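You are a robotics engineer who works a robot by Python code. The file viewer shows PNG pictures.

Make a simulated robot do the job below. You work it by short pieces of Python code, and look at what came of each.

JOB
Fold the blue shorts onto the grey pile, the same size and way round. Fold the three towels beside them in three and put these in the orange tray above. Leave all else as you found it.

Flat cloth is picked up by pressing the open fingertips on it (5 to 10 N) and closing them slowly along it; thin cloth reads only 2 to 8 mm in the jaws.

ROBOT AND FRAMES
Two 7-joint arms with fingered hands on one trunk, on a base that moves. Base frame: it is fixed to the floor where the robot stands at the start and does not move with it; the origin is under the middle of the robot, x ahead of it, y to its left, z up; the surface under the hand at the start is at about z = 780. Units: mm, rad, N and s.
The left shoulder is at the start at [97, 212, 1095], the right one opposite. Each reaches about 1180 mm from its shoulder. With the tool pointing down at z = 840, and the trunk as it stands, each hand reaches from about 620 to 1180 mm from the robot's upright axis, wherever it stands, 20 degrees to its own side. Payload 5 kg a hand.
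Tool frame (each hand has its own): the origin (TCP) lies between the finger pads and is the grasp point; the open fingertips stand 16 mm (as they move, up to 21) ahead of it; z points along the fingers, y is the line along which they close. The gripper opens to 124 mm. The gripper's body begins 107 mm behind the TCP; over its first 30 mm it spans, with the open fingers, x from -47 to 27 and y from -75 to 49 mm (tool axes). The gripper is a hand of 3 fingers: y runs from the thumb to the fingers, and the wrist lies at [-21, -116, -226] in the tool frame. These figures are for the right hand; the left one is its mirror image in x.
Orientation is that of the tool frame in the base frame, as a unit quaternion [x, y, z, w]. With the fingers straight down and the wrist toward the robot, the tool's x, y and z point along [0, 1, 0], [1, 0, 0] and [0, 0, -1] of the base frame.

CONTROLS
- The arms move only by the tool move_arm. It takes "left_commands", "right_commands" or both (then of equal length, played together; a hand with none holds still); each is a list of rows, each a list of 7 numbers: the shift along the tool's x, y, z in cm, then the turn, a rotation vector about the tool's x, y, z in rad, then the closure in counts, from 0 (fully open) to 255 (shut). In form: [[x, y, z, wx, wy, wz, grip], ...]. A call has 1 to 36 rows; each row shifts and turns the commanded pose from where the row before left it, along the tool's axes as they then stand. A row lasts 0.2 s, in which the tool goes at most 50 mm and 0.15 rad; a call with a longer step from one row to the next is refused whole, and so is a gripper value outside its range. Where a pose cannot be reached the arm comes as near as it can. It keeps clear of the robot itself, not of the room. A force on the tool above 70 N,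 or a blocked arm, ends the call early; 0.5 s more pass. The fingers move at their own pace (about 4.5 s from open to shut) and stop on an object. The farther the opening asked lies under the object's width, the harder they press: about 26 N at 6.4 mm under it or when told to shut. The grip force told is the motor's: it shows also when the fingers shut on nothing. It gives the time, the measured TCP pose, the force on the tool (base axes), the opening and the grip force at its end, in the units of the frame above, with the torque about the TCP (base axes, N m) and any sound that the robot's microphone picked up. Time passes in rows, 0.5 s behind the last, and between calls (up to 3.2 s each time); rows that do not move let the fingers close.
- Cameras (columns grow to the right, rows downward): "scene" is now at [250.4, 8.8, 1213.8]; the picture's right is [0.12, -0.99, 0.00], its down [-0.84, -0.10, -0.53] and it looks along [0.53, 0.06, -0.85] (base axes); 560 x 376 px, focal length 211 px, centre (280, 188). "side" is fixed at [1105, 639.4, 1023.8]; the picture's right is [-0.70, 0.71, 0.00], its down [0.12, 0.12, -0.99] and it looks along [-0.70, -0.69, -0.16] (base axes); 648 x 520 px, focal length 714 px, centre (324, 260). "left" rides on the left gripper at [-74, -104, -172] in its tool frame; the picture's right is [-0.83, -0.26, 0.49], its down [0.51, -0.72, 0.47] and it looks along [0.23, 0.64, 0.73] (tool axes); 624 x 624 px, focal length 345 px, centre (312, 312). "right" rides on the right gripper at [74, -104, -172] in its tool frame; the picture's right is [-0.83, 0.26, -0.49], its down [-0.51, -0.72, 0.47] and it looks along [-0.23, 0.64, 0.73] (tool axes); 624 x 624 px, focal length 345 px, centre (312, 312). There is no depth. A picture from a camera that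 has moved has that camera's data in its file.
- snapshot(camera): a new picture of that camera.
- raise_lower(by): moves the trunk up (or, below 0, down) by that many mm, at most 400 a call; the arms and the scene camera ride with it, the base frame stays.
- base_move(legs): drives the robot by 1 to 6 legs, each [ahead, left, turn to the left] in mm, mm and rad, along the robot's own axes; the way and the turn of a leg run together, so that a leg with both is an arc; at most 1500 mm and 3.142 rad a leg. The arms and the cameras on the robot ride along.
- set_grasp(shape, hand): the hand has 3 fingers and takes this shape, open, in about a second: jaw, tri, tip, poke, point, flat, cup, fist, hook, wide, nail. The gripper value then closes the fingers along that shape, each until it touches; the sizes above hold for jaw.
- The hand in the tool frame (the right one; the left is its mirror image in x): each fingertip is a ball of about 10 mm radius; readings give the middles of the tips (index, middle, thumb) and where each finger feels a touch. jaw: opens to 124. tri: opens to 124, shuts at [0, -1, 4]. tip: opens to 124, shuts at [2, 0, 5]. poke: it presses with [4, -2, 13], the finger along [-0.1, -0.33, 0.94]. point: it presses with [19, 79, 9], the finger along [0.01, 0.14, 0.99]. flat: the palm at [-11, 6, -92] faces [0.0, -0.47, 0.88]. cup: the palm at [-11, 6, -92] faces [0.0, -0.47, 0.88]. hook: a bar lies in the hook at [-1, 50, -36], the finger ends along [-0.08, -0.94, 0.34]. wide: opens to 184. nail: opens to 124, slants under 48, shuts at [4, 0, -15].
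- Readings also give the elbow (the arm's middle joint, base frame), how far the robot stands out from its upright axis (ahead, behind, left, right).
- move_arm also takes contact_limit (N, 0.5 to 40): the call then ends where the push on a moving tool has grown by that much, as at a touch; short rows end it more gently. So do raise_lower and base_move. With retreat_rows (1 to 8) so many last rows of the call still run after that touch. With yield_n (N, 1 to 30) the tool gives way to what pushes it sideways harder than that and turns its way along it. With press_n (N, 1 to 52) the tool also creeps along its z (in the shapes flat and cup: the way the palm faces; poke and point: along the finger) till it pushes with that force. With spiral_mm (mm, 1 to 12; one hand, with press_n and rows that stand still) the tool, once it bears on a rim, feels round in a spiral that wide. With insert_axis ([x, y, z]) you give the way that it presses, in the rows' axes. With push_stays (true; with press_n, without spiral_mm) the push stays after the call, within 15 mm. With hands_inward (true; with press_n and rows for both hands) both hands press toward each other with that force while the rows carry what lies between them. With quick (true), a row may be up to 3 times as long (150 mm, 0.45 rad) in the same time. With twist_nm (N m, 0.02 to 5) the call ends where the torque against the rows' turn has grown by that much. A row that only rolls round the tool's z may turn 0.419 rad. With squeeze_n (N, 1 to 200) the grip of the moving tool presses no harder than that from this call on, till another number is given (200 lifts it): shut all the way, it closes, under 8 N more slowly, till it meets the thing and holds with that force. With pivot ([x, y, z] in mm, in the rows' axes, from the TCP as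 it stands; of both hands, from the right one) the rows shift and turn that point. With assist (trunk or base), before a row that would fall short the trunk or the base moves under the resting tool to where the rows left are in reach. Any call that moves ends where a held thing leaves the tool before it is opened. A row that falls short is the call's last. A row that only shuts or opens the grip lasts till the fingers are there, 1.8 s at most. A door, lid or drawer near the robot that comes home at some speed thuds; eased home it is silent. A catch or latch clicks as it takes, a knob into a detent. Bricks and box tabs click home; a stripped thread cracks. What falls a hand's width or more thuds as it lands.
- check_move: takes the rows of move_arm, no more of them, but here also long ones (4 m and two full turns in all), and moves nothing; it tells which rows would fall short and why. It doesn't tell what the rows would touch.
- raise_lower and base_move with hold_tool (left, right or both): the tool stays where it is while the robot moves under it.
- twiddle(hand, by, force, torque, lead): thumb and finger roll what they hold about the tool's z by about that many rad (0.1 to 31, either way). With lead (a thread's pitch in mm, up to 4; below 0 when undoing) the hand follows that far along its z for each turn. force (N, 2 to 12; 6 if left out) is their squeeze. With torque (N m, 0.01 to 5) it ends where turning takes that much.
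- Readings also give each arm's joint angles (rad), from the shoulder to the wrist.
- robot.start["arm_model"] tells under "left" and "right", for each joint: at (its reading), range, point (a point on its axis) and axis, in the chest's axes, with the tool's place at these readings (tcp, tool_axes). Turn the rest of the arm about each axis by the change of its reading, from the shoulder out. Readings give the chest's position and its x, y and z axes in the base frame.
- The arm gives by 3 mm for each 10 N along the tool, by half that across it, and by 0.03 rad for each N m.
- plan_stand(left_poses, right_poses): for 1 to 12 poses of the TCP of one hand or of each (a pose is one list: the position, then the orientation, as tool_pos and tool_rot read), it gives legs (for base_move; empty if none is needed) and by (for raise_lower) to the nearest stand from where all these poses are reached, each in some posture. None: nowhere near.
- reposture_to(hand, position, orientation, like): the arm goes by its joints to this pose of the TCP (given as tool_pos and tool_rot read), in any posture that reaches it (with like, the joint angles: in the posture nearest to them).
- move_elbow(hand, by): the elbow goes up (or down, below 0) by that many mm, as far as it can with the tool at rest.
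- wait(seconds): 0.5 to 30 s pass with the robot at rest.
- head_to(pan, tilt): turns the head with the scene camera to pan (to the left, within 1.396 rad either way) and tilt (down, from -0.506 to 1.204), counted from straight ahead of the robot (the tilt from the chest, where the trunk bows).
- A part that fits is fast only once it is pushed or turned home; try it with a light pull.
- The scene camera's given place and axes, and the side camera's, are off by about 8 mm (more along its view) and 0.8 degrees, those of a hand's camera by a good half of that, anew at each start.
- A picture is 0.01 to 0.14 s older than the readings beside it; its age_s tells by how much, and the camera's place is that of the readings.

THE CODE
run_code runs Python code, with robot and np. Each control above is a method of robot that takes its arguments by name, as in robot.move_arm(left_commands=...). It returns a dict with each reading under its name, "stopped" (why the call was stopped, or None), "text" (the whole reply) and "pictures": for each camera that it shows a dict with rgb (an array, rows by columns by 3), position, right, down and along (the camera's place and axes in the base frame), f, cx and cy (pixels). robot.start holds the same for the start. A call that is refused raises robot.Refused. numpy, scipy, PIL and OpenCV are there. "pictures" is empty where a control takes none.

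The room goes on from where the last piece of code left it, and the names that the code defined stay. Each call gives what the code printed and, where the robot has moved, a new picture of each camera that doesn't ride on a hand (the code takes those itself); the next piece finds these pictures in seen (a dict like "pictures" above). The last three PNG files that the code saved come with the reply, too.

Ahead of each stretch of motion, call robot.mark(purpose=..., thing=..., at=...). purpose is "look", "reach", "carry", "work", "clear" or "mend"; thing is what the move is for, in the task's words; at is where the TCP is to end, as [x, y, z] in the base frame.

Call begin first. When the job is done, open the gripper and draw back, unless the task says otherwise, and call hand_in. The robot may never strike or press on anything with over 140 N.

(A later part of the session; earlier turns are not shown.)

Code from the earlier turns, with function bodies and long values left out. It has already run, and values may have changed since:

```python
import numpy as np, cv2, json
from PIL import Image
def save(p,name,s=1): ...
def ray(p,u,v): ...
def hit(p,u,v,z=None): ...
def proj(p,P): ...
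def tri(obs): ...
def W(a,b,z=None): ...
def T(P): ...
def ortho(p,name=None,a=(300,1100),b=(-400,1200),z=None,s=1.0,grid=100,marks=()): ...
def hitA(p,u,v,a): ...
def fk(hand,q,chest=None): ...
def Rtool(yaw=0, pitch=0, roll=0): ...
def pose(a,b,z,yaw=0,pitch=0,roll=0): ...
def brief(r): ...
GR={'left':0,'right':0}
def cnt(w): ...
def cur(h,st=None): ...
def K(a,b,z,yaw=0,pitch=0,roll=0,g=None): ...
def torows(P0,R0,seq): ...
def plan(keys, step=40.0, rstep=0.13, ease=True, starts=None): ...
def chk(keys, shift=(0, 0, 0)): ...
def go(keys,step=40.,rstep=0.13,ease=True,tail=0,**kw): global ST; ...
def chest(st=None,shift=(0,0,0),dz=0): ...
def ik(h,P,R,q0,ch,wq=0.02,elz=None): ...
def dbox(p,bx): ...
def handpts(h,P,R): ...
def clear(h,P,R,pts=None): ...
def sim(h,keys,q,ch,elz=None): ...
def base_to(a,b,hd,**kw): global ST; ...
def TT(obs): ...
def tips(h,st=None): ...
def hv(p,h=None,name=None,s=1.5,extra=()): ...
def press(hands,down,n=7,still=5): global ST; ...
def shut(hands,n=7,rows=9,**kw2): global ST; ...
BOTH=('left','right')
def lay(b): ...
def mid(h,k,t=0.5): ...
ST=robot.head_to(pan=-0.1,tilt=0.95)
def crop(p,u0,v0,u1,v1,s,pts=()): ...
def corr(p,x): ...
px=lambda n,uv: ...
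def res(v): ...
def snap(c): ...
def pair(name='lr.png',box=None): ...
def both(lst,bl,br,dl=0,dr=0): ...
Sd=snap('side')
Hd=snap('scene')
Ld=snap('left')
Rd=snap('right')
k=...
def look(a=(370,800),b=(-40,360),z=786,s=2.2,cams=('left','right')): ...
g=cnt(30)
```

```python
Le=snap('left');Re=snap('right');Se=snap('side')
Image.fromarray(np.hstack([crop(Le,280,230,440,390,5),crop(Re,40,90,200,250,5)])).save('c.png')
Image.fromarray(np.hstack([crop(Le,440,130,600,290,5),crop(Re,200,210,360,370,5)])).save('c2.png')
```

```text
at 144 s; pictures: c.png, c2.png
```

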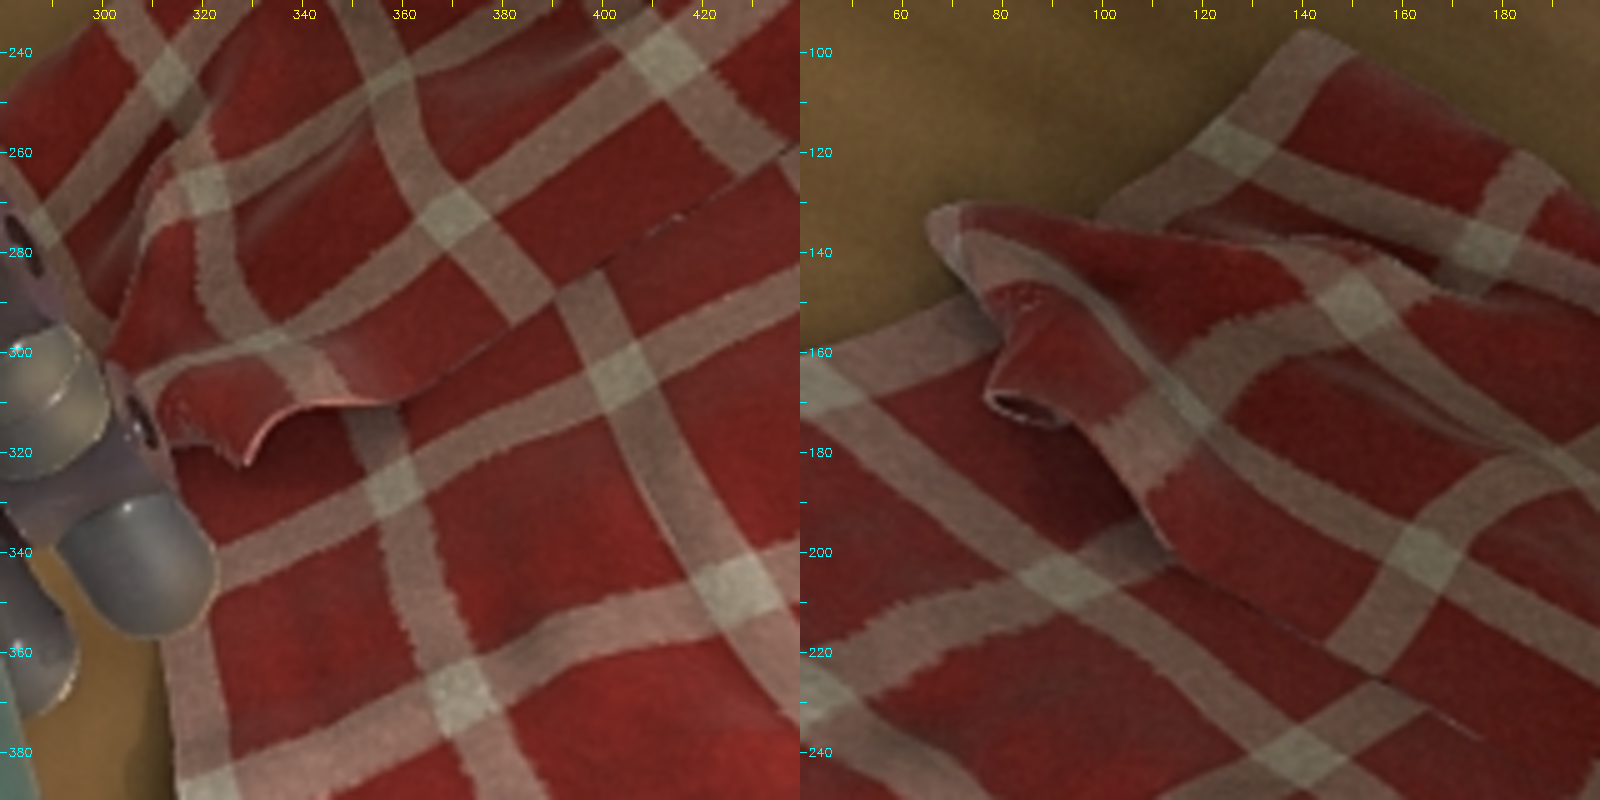

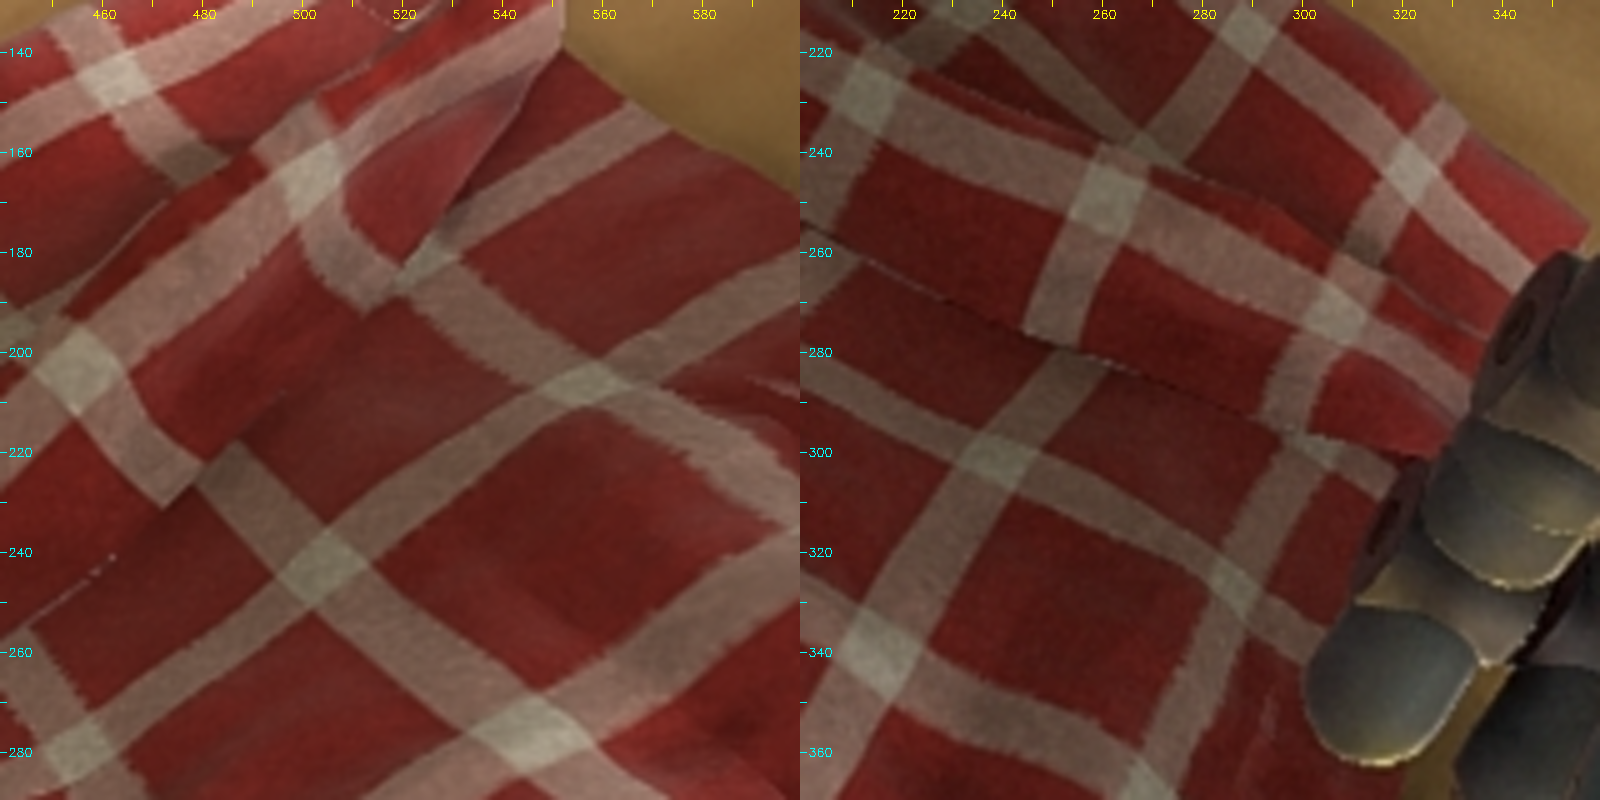

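```python
robot.mark(purpose="mend",thing="red towel: smooth the first flap",at=list(W(630,259,797)))
go({'left':[K(590,264,858,-8,0,g=cnt(46)),K(599,263,814,-8,0)],'right':[K(566,35,862,-8,0,g=cnt(40)),K(574,34,814,-8,0)]},step=28)
press(BOTH,14,n=4,still=4); brief(ST); pair('a.png',1)
def spread(hands,dw,shift,n=4,rows=12):
    global ST
    kw={}
    for h in hands:
        d=dw[h] if isinstance(dw,dict) else dw; s=shift[h] if isinstance(shift,dict) else shift
        g1=max(0,GR[h]-d*255/124); kw[h+'_commands']=[[0,s/rows/10,0,0,0,0,float(round(g))] for g in np.linspace(GR[h],g1,rows+1)[1:]]+[[0,0,0,0,0,0,float(round(g1))]]; GR[h]=float(round(g1))
    ST=robot.move_arm(press_n=n,**kw); return ST
spread(BOTH,62,31,n=4,rows=14); brief(ST); pair('b.png')
Image.fromarray(crop(snap('side'),0,260,380,400,4)).save('s1.png')
```

```text
stopped None t 147.9
left T [599.4 263.2 797.1] F [0.2, -0.4, 4.4] w 45.5 ff 0.1 elbow [ 123.  542. 1098.] q [1.009, 0.511, -1.11, 1.269, 0.578, -0.895, 0.67]
right T [573.1  34.  795. ] F [0.1, -0.9, 6.4] w 40.0 ff 0.1 elbow [ 107. -242. 1052.] q [0.908, 0.393, -0.99, 1.339, 0.281, -1.15, 0.977]
robot [-229.  128.] -0.3 chest [-235.  127. 1374.] [-554.0, 10.0] [0.9056, -0.3939, -0.157]
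stopped None t 151.4
left T [629.5 258.6 796.9] F [0.4, -1.1, 2.6] w 113.2 ff 10.8 elbow [ 141.  518. 1102.] q [1.044, 0.454, -1.105, 1.154, 0.606, -0.862, 0.614]
right T [603.6  29.  795.6] F [-0.5, -0.4, 3.1] w 103.2 ff 0.0 elbow [ 123. -226. 1061.] q [0.946, 0.356, -0.977, 1.234, 0.302, -1.107, 0.932]
robot [-229.  128.] -0.3 chest [-235.  127. 1374.] [-554.0, 10.0] [0.9056, -0.3939, -0.1572]
at 152 s; pictures: scene, side, a.png, b.png, s1.png
```

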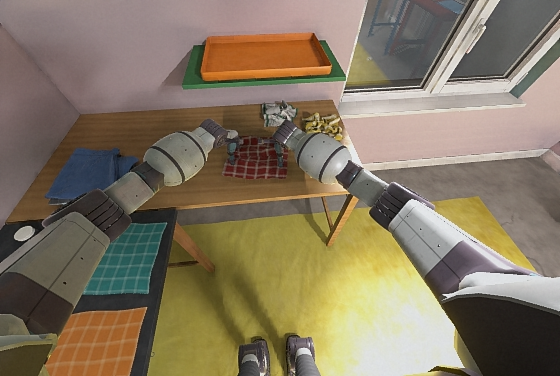

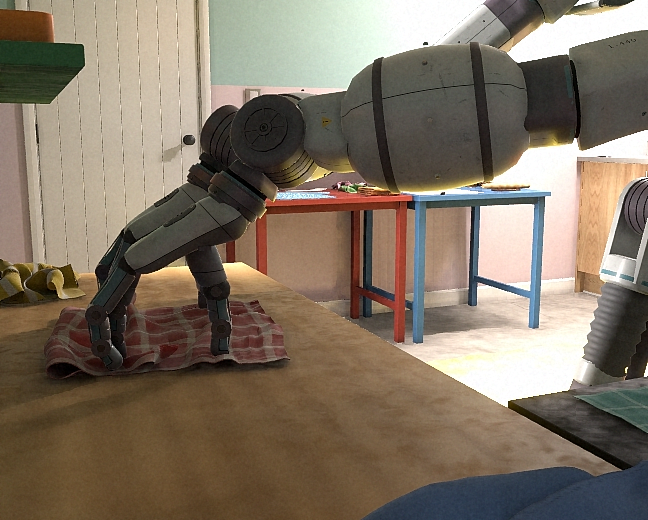

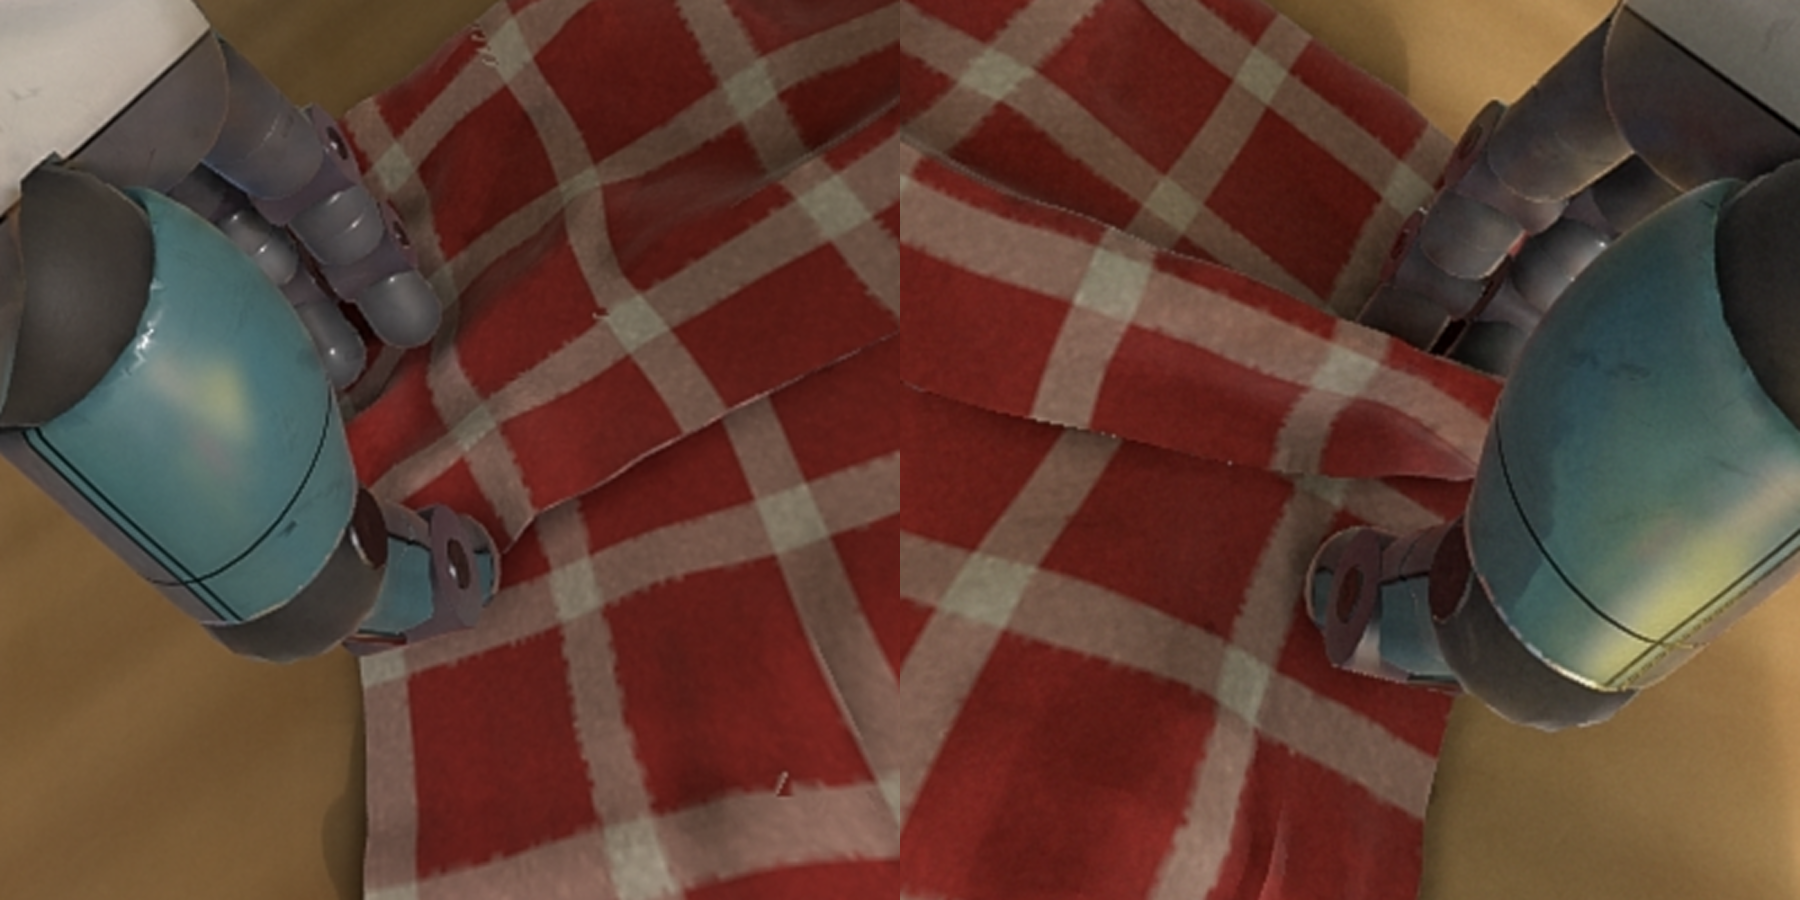

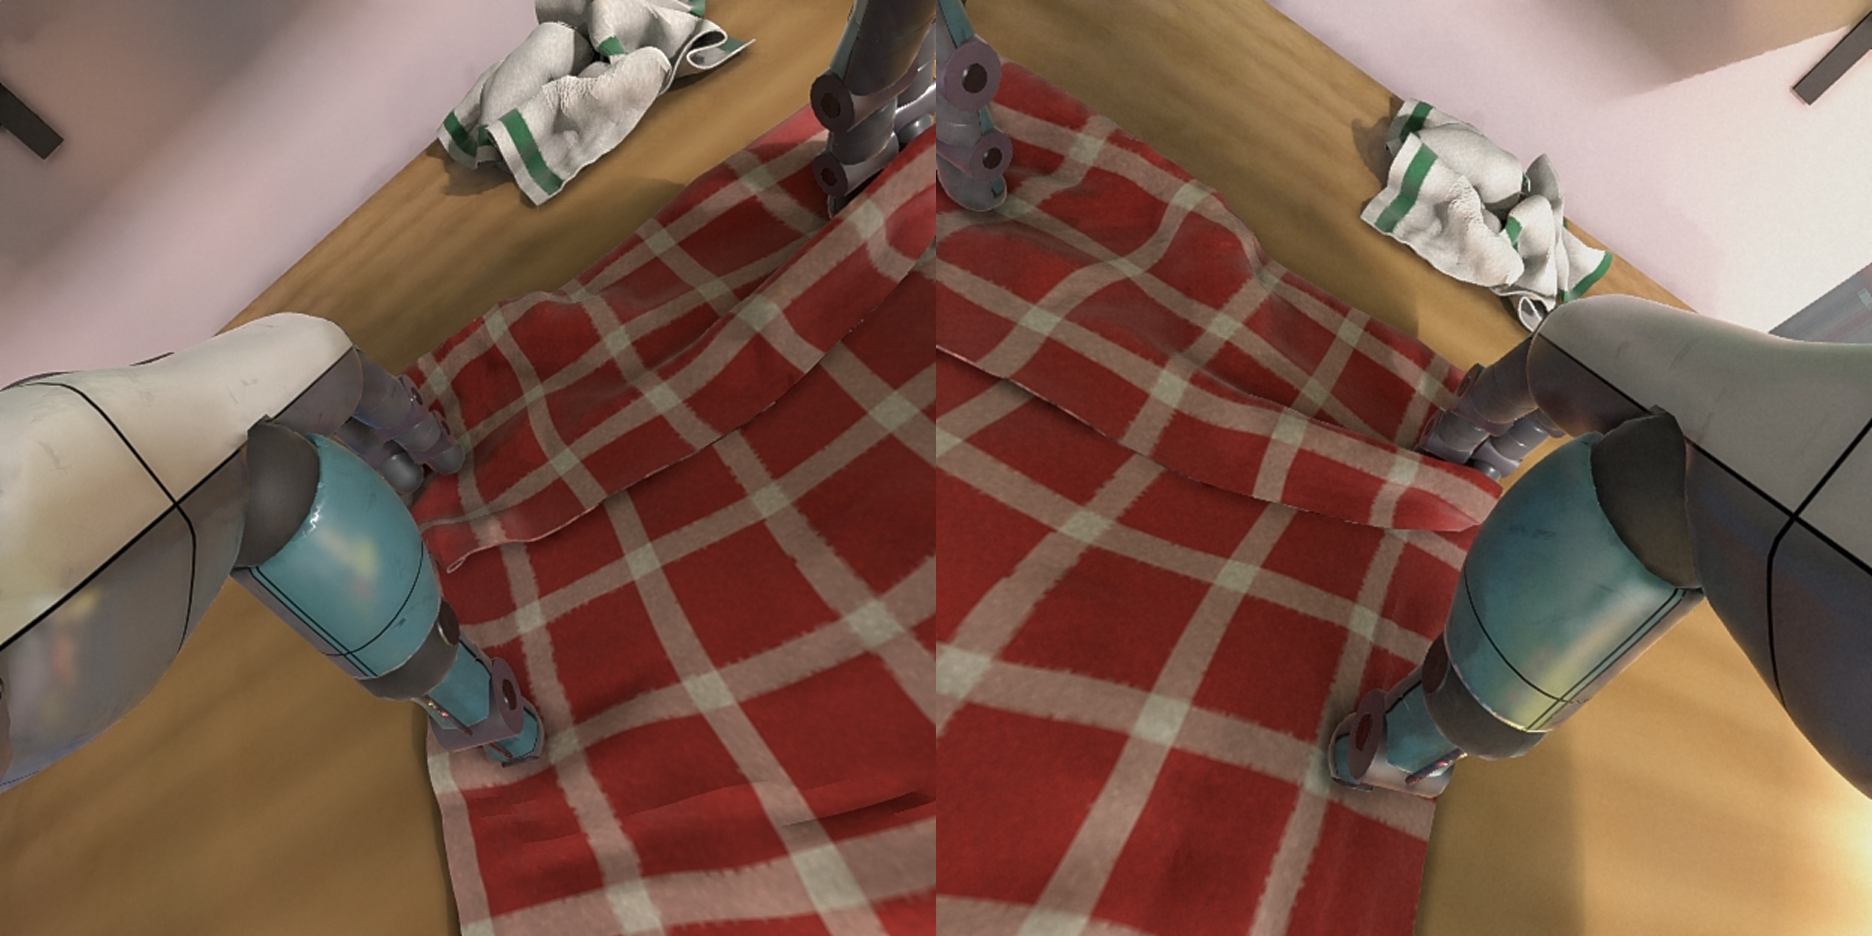

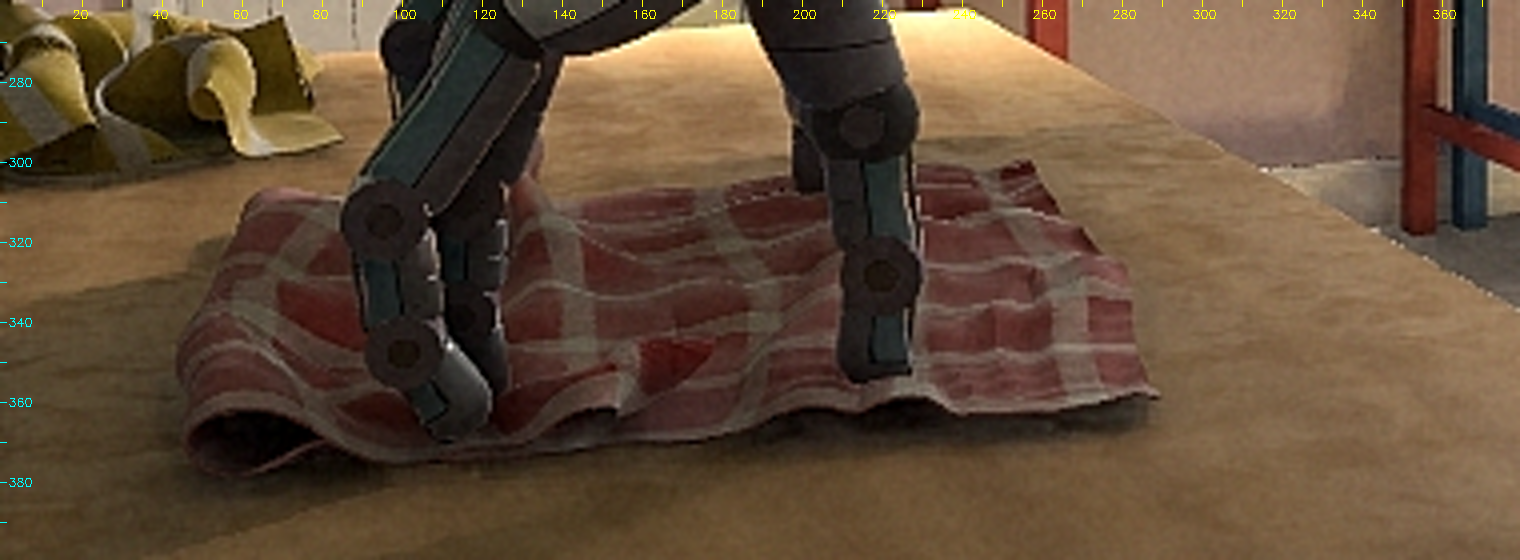

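```python
robot.mark(purpose="mend",thing="red towel: press the tuft flat",at=list(W(556,34,797)))
go({'right':[K(600,29,808,-8,-3),K(575,32,808,-8,-3),K(556,34,803,-8,-3)]},step=8); brief(ST)
press(['right'],3,n=5,still=2); brief(ST)
pair('a.png',1)
g=cnt(36)
robot.mark(purpose="reach",thing="red towel, the first fold",at=list(W(745,252,797)))
go({'left':[K(632,258,835,-8,0),K(700,255,850,-8,8,g=g)],'right':[K(560,34,840,-8,0),K(665,25,850,-8,8,g=g)]},step=25); brief(ST)
look(a=(430,820),s=2.2)
Image.fromarray(crop(snap('side'),0,260,380,400,4)).save('s1.png')
```

```text
stopped None t 155.6
left T [630.3 258.7 796.7] F [0.2, 0.3, 4.0] w 96.2 ff 0.7 elbow [ 141.  518. 1102.] q [1.044, 0.454, -1.103, 1.152, 0.602, -0.86, 0.614]
right T [556.   34.4 800. ] F [0.4, -0.3, 0.2] w 101.0 ff 0.1 elbow [ 103. -245. 1050.] q [0.897, 0.398, -0.962, 1.375, 0.328, -1.216, 0.951]
robot [-229.  128.] -0.3 chest [-235.  127. 1374.] [-554.0, 9.0] [0.9056, -0.3938, -0.1577]
stopped None t 156.6
left T [629.7 258.8 796.7] F [0.3, 0.0, 4.1] w 96.6 ff 0.5 elbow [ 141.  518. 1102.] q [1.044, 0.454, -1.105, 1.152, 0.602, -0.86, 0.614]
right T [556.   34.6 798.5] F [0.4, 1.1, 5.9] w 101.0 ff 0.1 elbow [ 102. -245. 1049.] q [0.892, 0.398, -0.963, 1.375, 0.314, -1.208, 0.956]
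robot [-229.  128.] -0.3 chest [-236.  127. 1374.] [-554.0, 9.0] [0.9057, -0.3938, -0.1568]
off right 4.3 0.014
stopped None t 159.2
left T [700.9 255.3 846.5] F [-0.5, 0.1, -0.3] w 36.6 ff 0.1 elbow [ 168.  488. 1123.] q [1.114, 0.387, -1.059, 1.016, 0.593, -0.771, 0.559]
right T [665.7  24.1 845.9] F [-0.2, -0.2, -0.3] w 34.4 ff 0.0 elbow [ 144. -211. 1079.] q [1.004, 0.323, -0.942, 1.164, 0.23, -1.03, 0.923]
robot [-229.  128.] -0.3 chest [-234.  127. 1374.] [-554.0, 9.0] [0.9054, -0.3938, -0.1585]
at 159 s; pictures: scene, side, a.png, o2.png, s1.png
```

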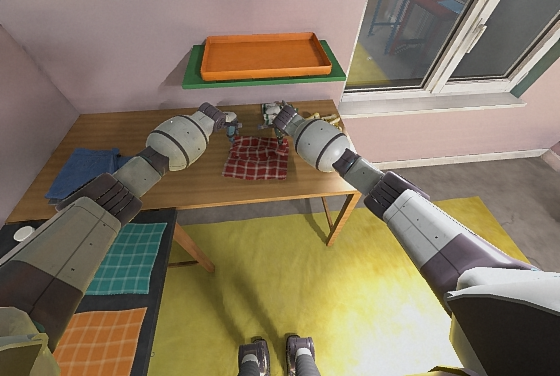

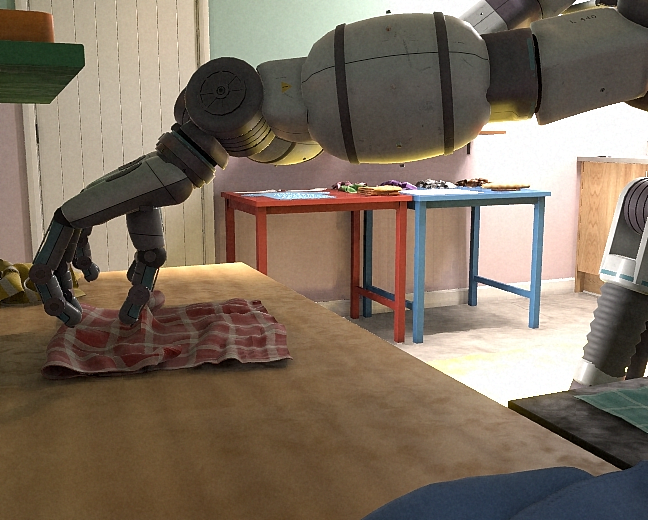

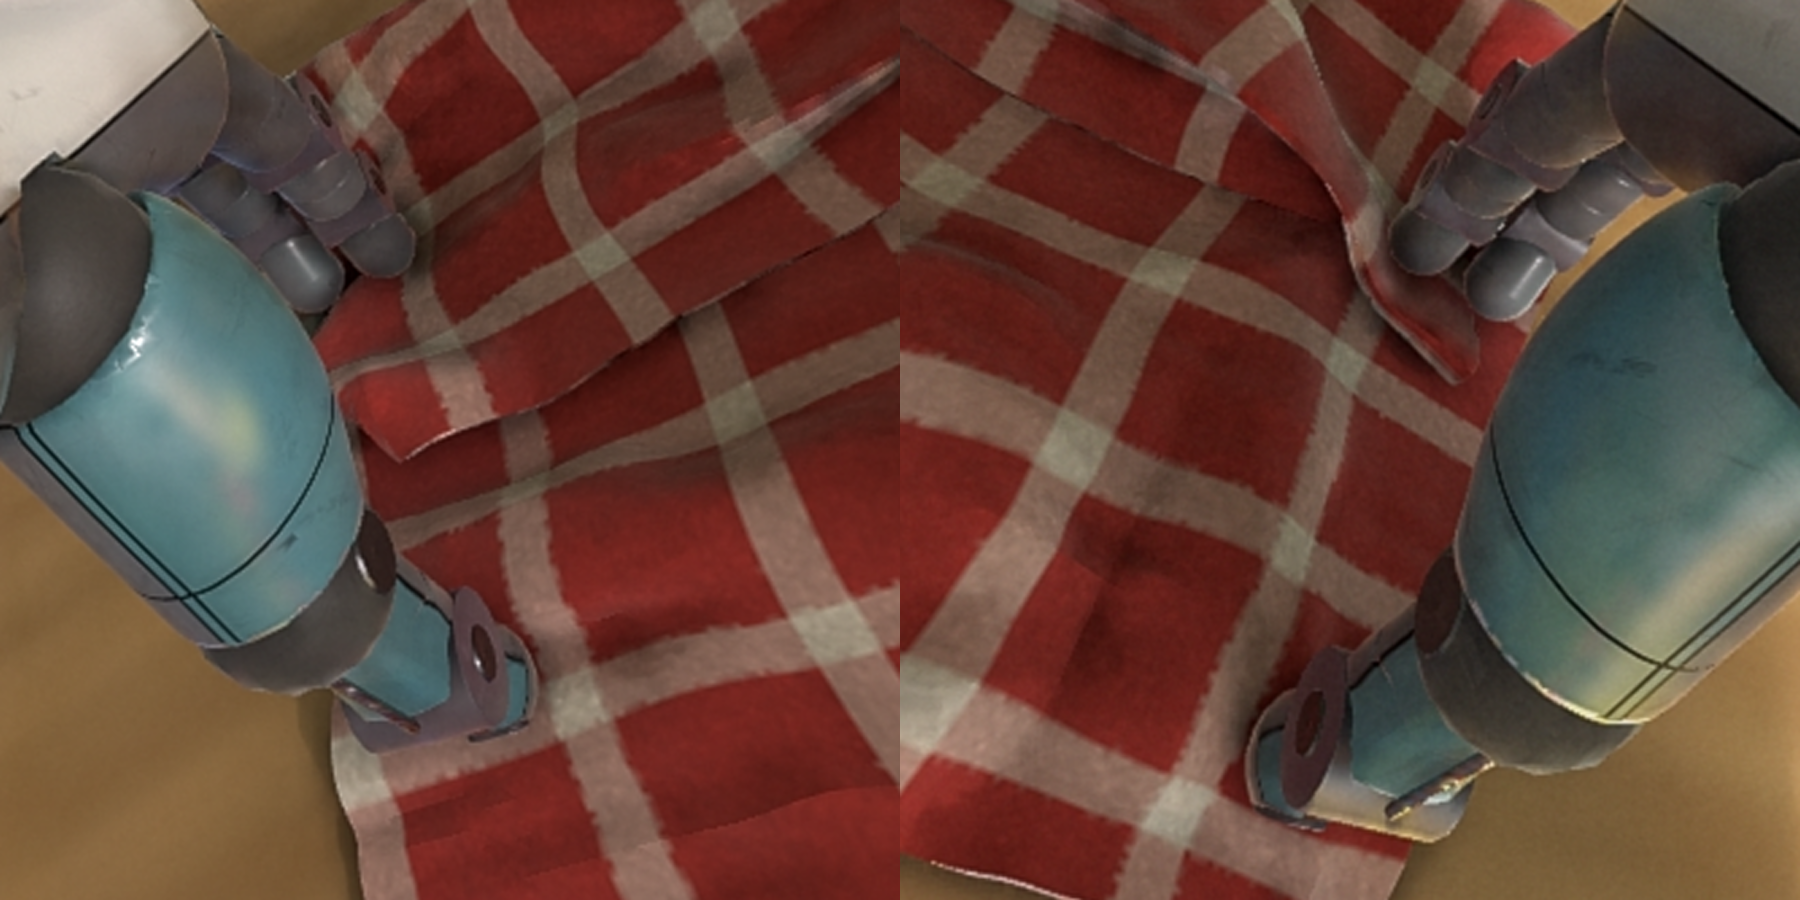

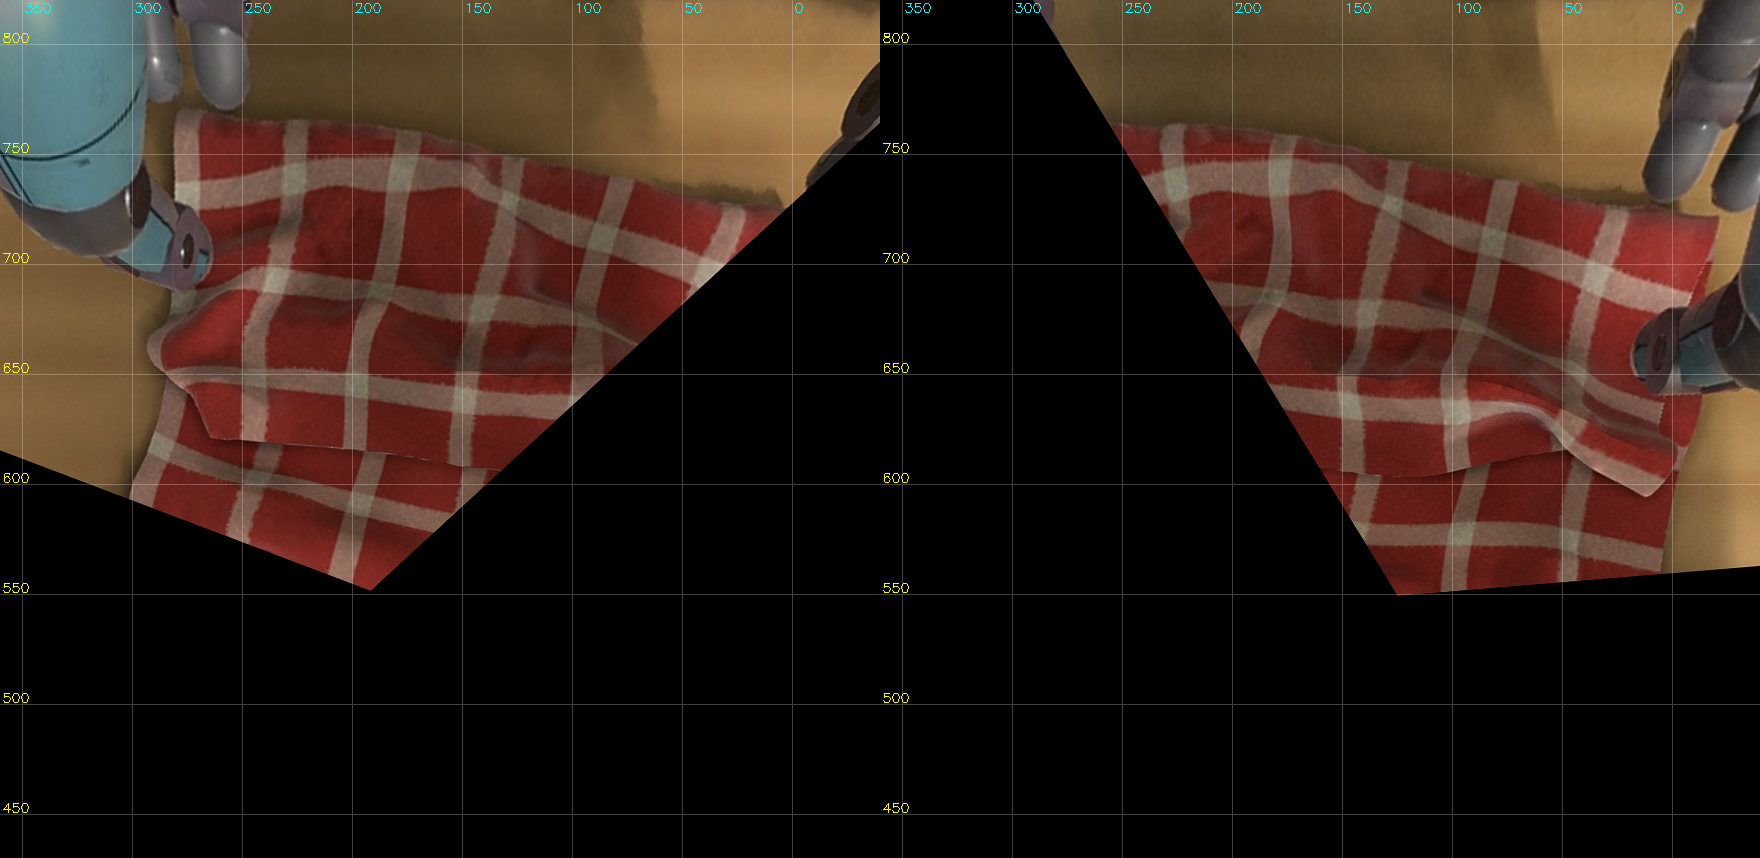

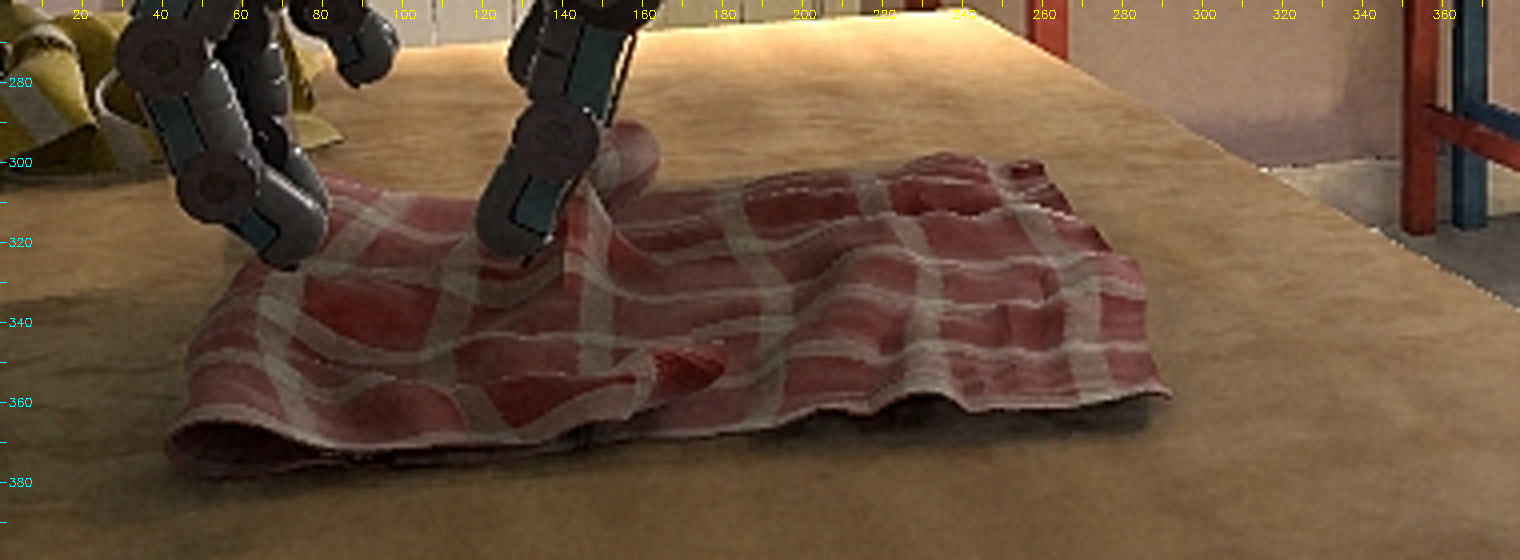

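```python
Hf=snap('scene'); Sf=snap('side')
print('near L',T(hit(Sf,291,358,784)).round(0),'fold L',T(hit(Sf,40,371,788)).round(0))
ortho(Hf,'o1.png',a=(400,820),b=(-100,360),s=2,z=786,grid=50)
g=cnt(28)
k={'left':[K(738,252,835,-8,2,g=g),K(743,252,812,-8,0,g=g)],'right':[K(696,9,835,-8,2,g=g),K(701,8,812,-8,0,g=g)]}
sim('left',k['left'],ST['left_joint angles'],chest())
go(k,step=22)
press(BOTH,13,n=8,still=4); brief(ST); pair('a.png',1)
shut(BOTH,n=8,rows=7); brief(ST); pair('b.png',1)
```

```text
near L [511. 311. 784.] fold L [767. 264. 788.]
left [738. 252. 835.] err 0.0 0.0 q [ 1.2   0.24 -1.04  0.68  0.74 -0.75  0.33] elbow [ 205.  418. 1149.] clear shelf,table (34, 82)
left [743. 252. 812.] err 0.0 0.0 q [ 1.23  0.15 -1.02  0.5   0.81 -0.7   0.21] elbow [ 215.  379. 1159.] clear shelf,table (27, 57)
stopped None t 162.5
left T [741.2 251.6 797.7] F [1.5, 1.2, 11.0] w 27.8 ff 0.1 elbow [ 218.  360. 1161.] q [1.237, 0.113, -1.018, 0.4, 0.845, -0.66, 0.154]
right T [699.3   8.3 794.1] F [1.0, -1.6, 10.0] w 28.1 ff 0.0 elbow [ 179. -150. 1106.] q [1.093, 0.19, -0.916, 0.77, 0.387, -0.915, 0.721]
robot [-229.  128.] -0.3 chest [-237.  127. 1374.] [-554.0, 9.0] [0.9057, -0.3939, -0.1565]
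stopped None t 166.4
left T [743.5 251.5 796.1] F [1.7, 0.1, 9.5] w 6.3 ff 26.0 elbow [ 218.  358. 1161.] q [1.236, 0.108, -1.012, 0.386, 0.843, -0.641, 0.147]
right T [700.1   8.9 793.4] F [0.8, -0.1, 10.2] w 5.9 ff 25.9 elbow [ 178. -150. 1105.] q [1.089, 0.19, -0.915, 0.771, 0.377, -0.904, 0.726]
robot [-229.  128.] -0.3 chest [-237.  127. 1374.] [-554.0, 9.0] [0.9059, -0.394, -0.1556]
at 166 s; pictures: scene, side, o1.png, a.png, b.png
```

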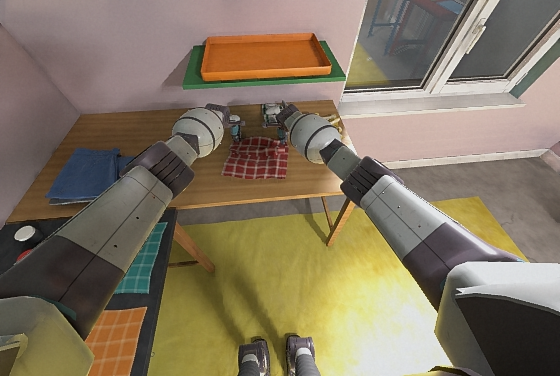

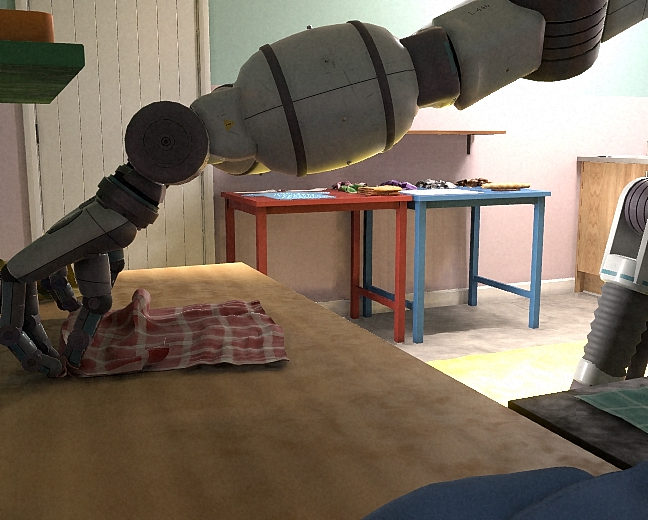

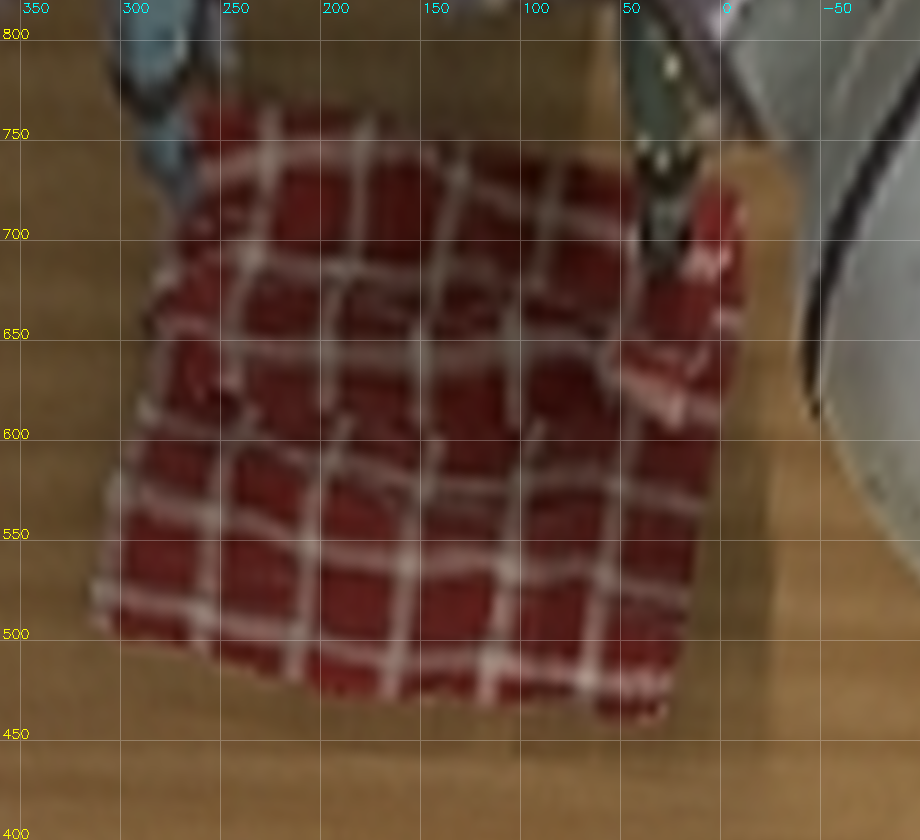

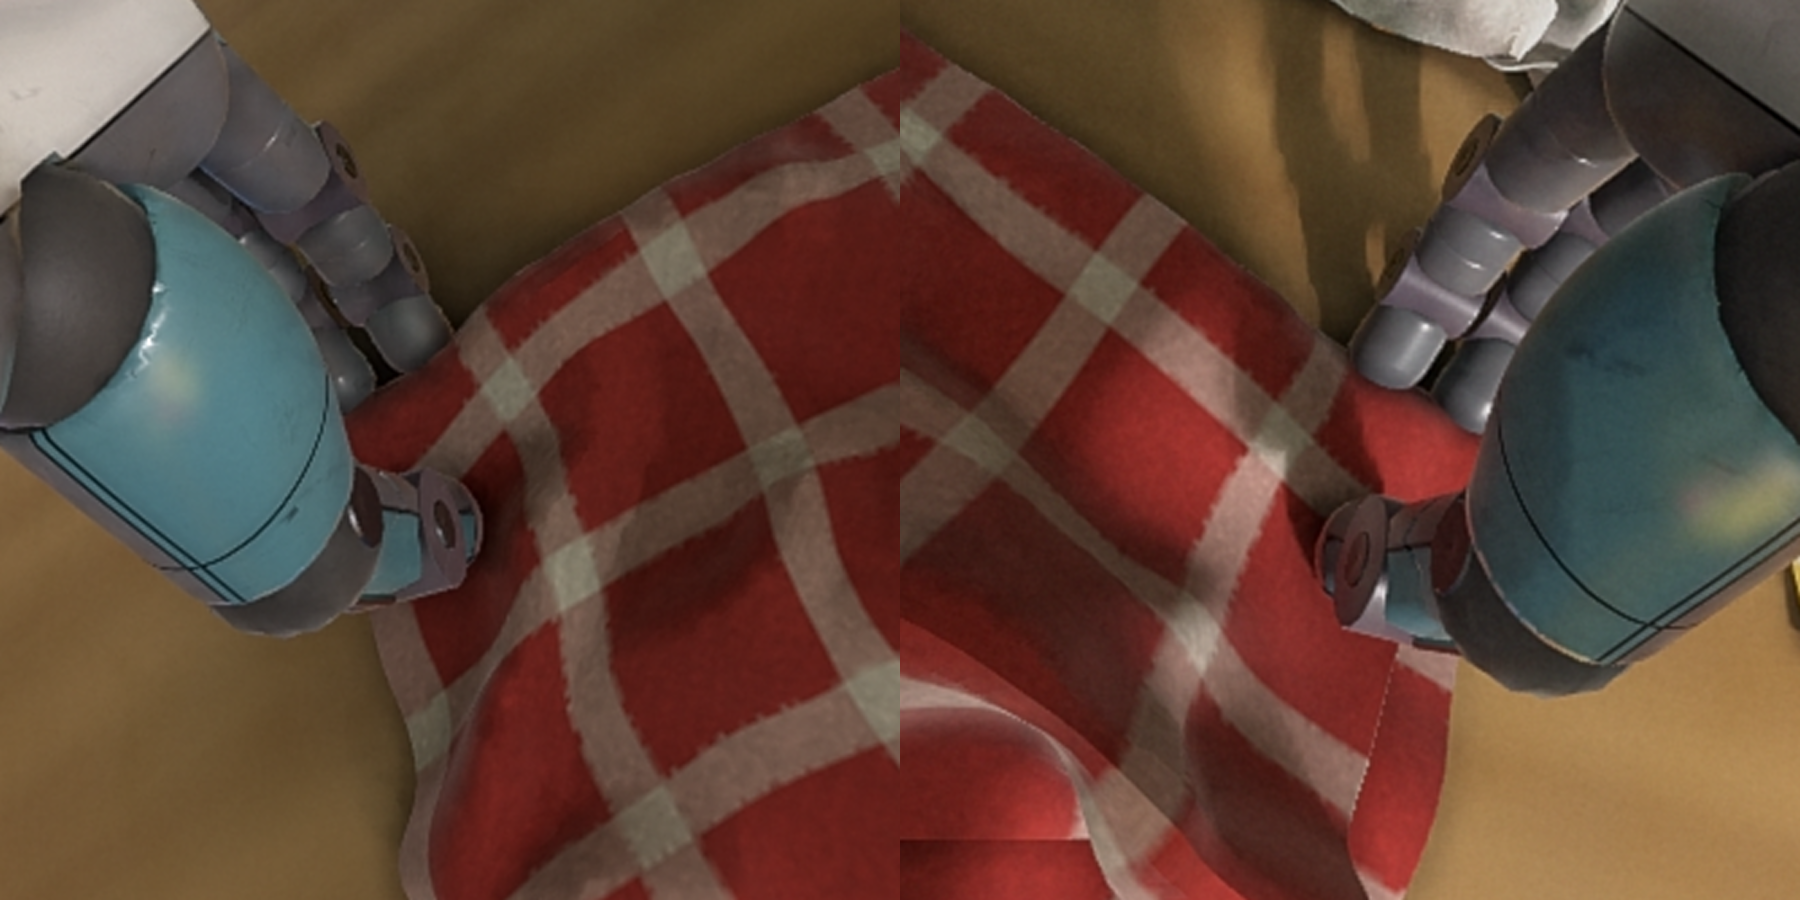

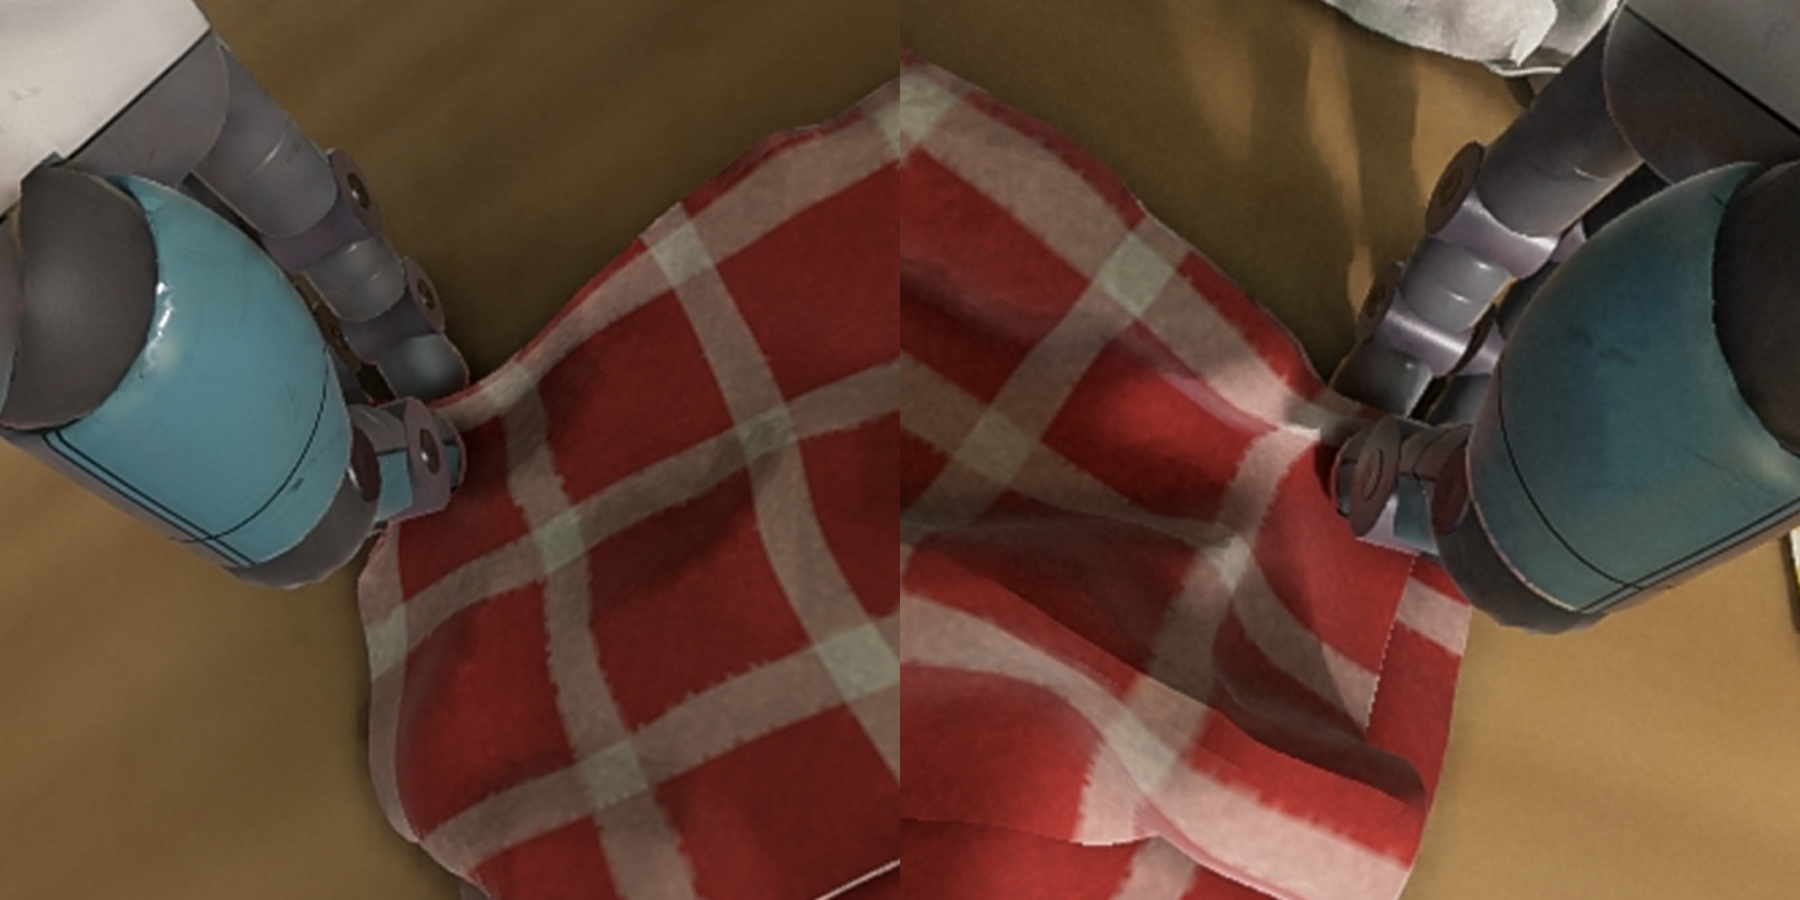

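```python
robot.mark(purpose="work",thing="red towel: second fold",at=list(W(535,286,812)))
k={'left':[K(730,254,835,-8,6),K(680,262,905,-8,15),K(630,270,922,-8,22),K(570,280,870,-8,30),K(540,285,815,-8,35)],
   'right':[K(686,11,835,-8,6),K(634,19,905,-8,15),K(584,27,922,-8,22),K(522,38,870,-8,30),K(492,44,815,-8,35)]}
print(chk(k))
go(k,step=22); brief(ST)
look(a=(400,760),s=2.2,cams=('scene','left'),z=790)
pair('b.png')
Image.fromarray(crop(snap('side'),60,260,400,400,4)).save('s1.png')
```

```text
every row is in reach
left fingertips at the last pose, as now bent (base frame): [[612.0, 36.0, 814.0], [622.0, 58.0, 814.0], [602.0, 52.0, 806.0]]
right fingertips at the last pose, as now bent (base frame): [[485.0, -151.0, 813.0], [473.0, -173.0, 815.0], [466.0, -149.0, 804.0]]
off right 4.7 0.004
stopped None t 170.3
left T [539.9 284.  811.8] F [-0.3, -0.4, 0.2] w 3.0 ff 26.0 elbow [-43. 580. 993.] q [0.517, 0.581, -0.759, 1.602, -0.396, -0.552, 1.162]
right T [491.9  43.4 810.3] F [-1.4, -0.3, -0.1] w 5.5 ff 26.0 elbow [ -18. -282.  981.] q [0.586, 0.483, -1.011, 1.676, -0.621, -1.065, 1.449]
robot [-229.  128.] -0.3 chest [-235.  127. 1374.] [-554.0, 9.0] [0.9056, -0.3939, -0.1572]
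at 171 s; pictures: scene, side, o2.png, b.png, s1.png
```

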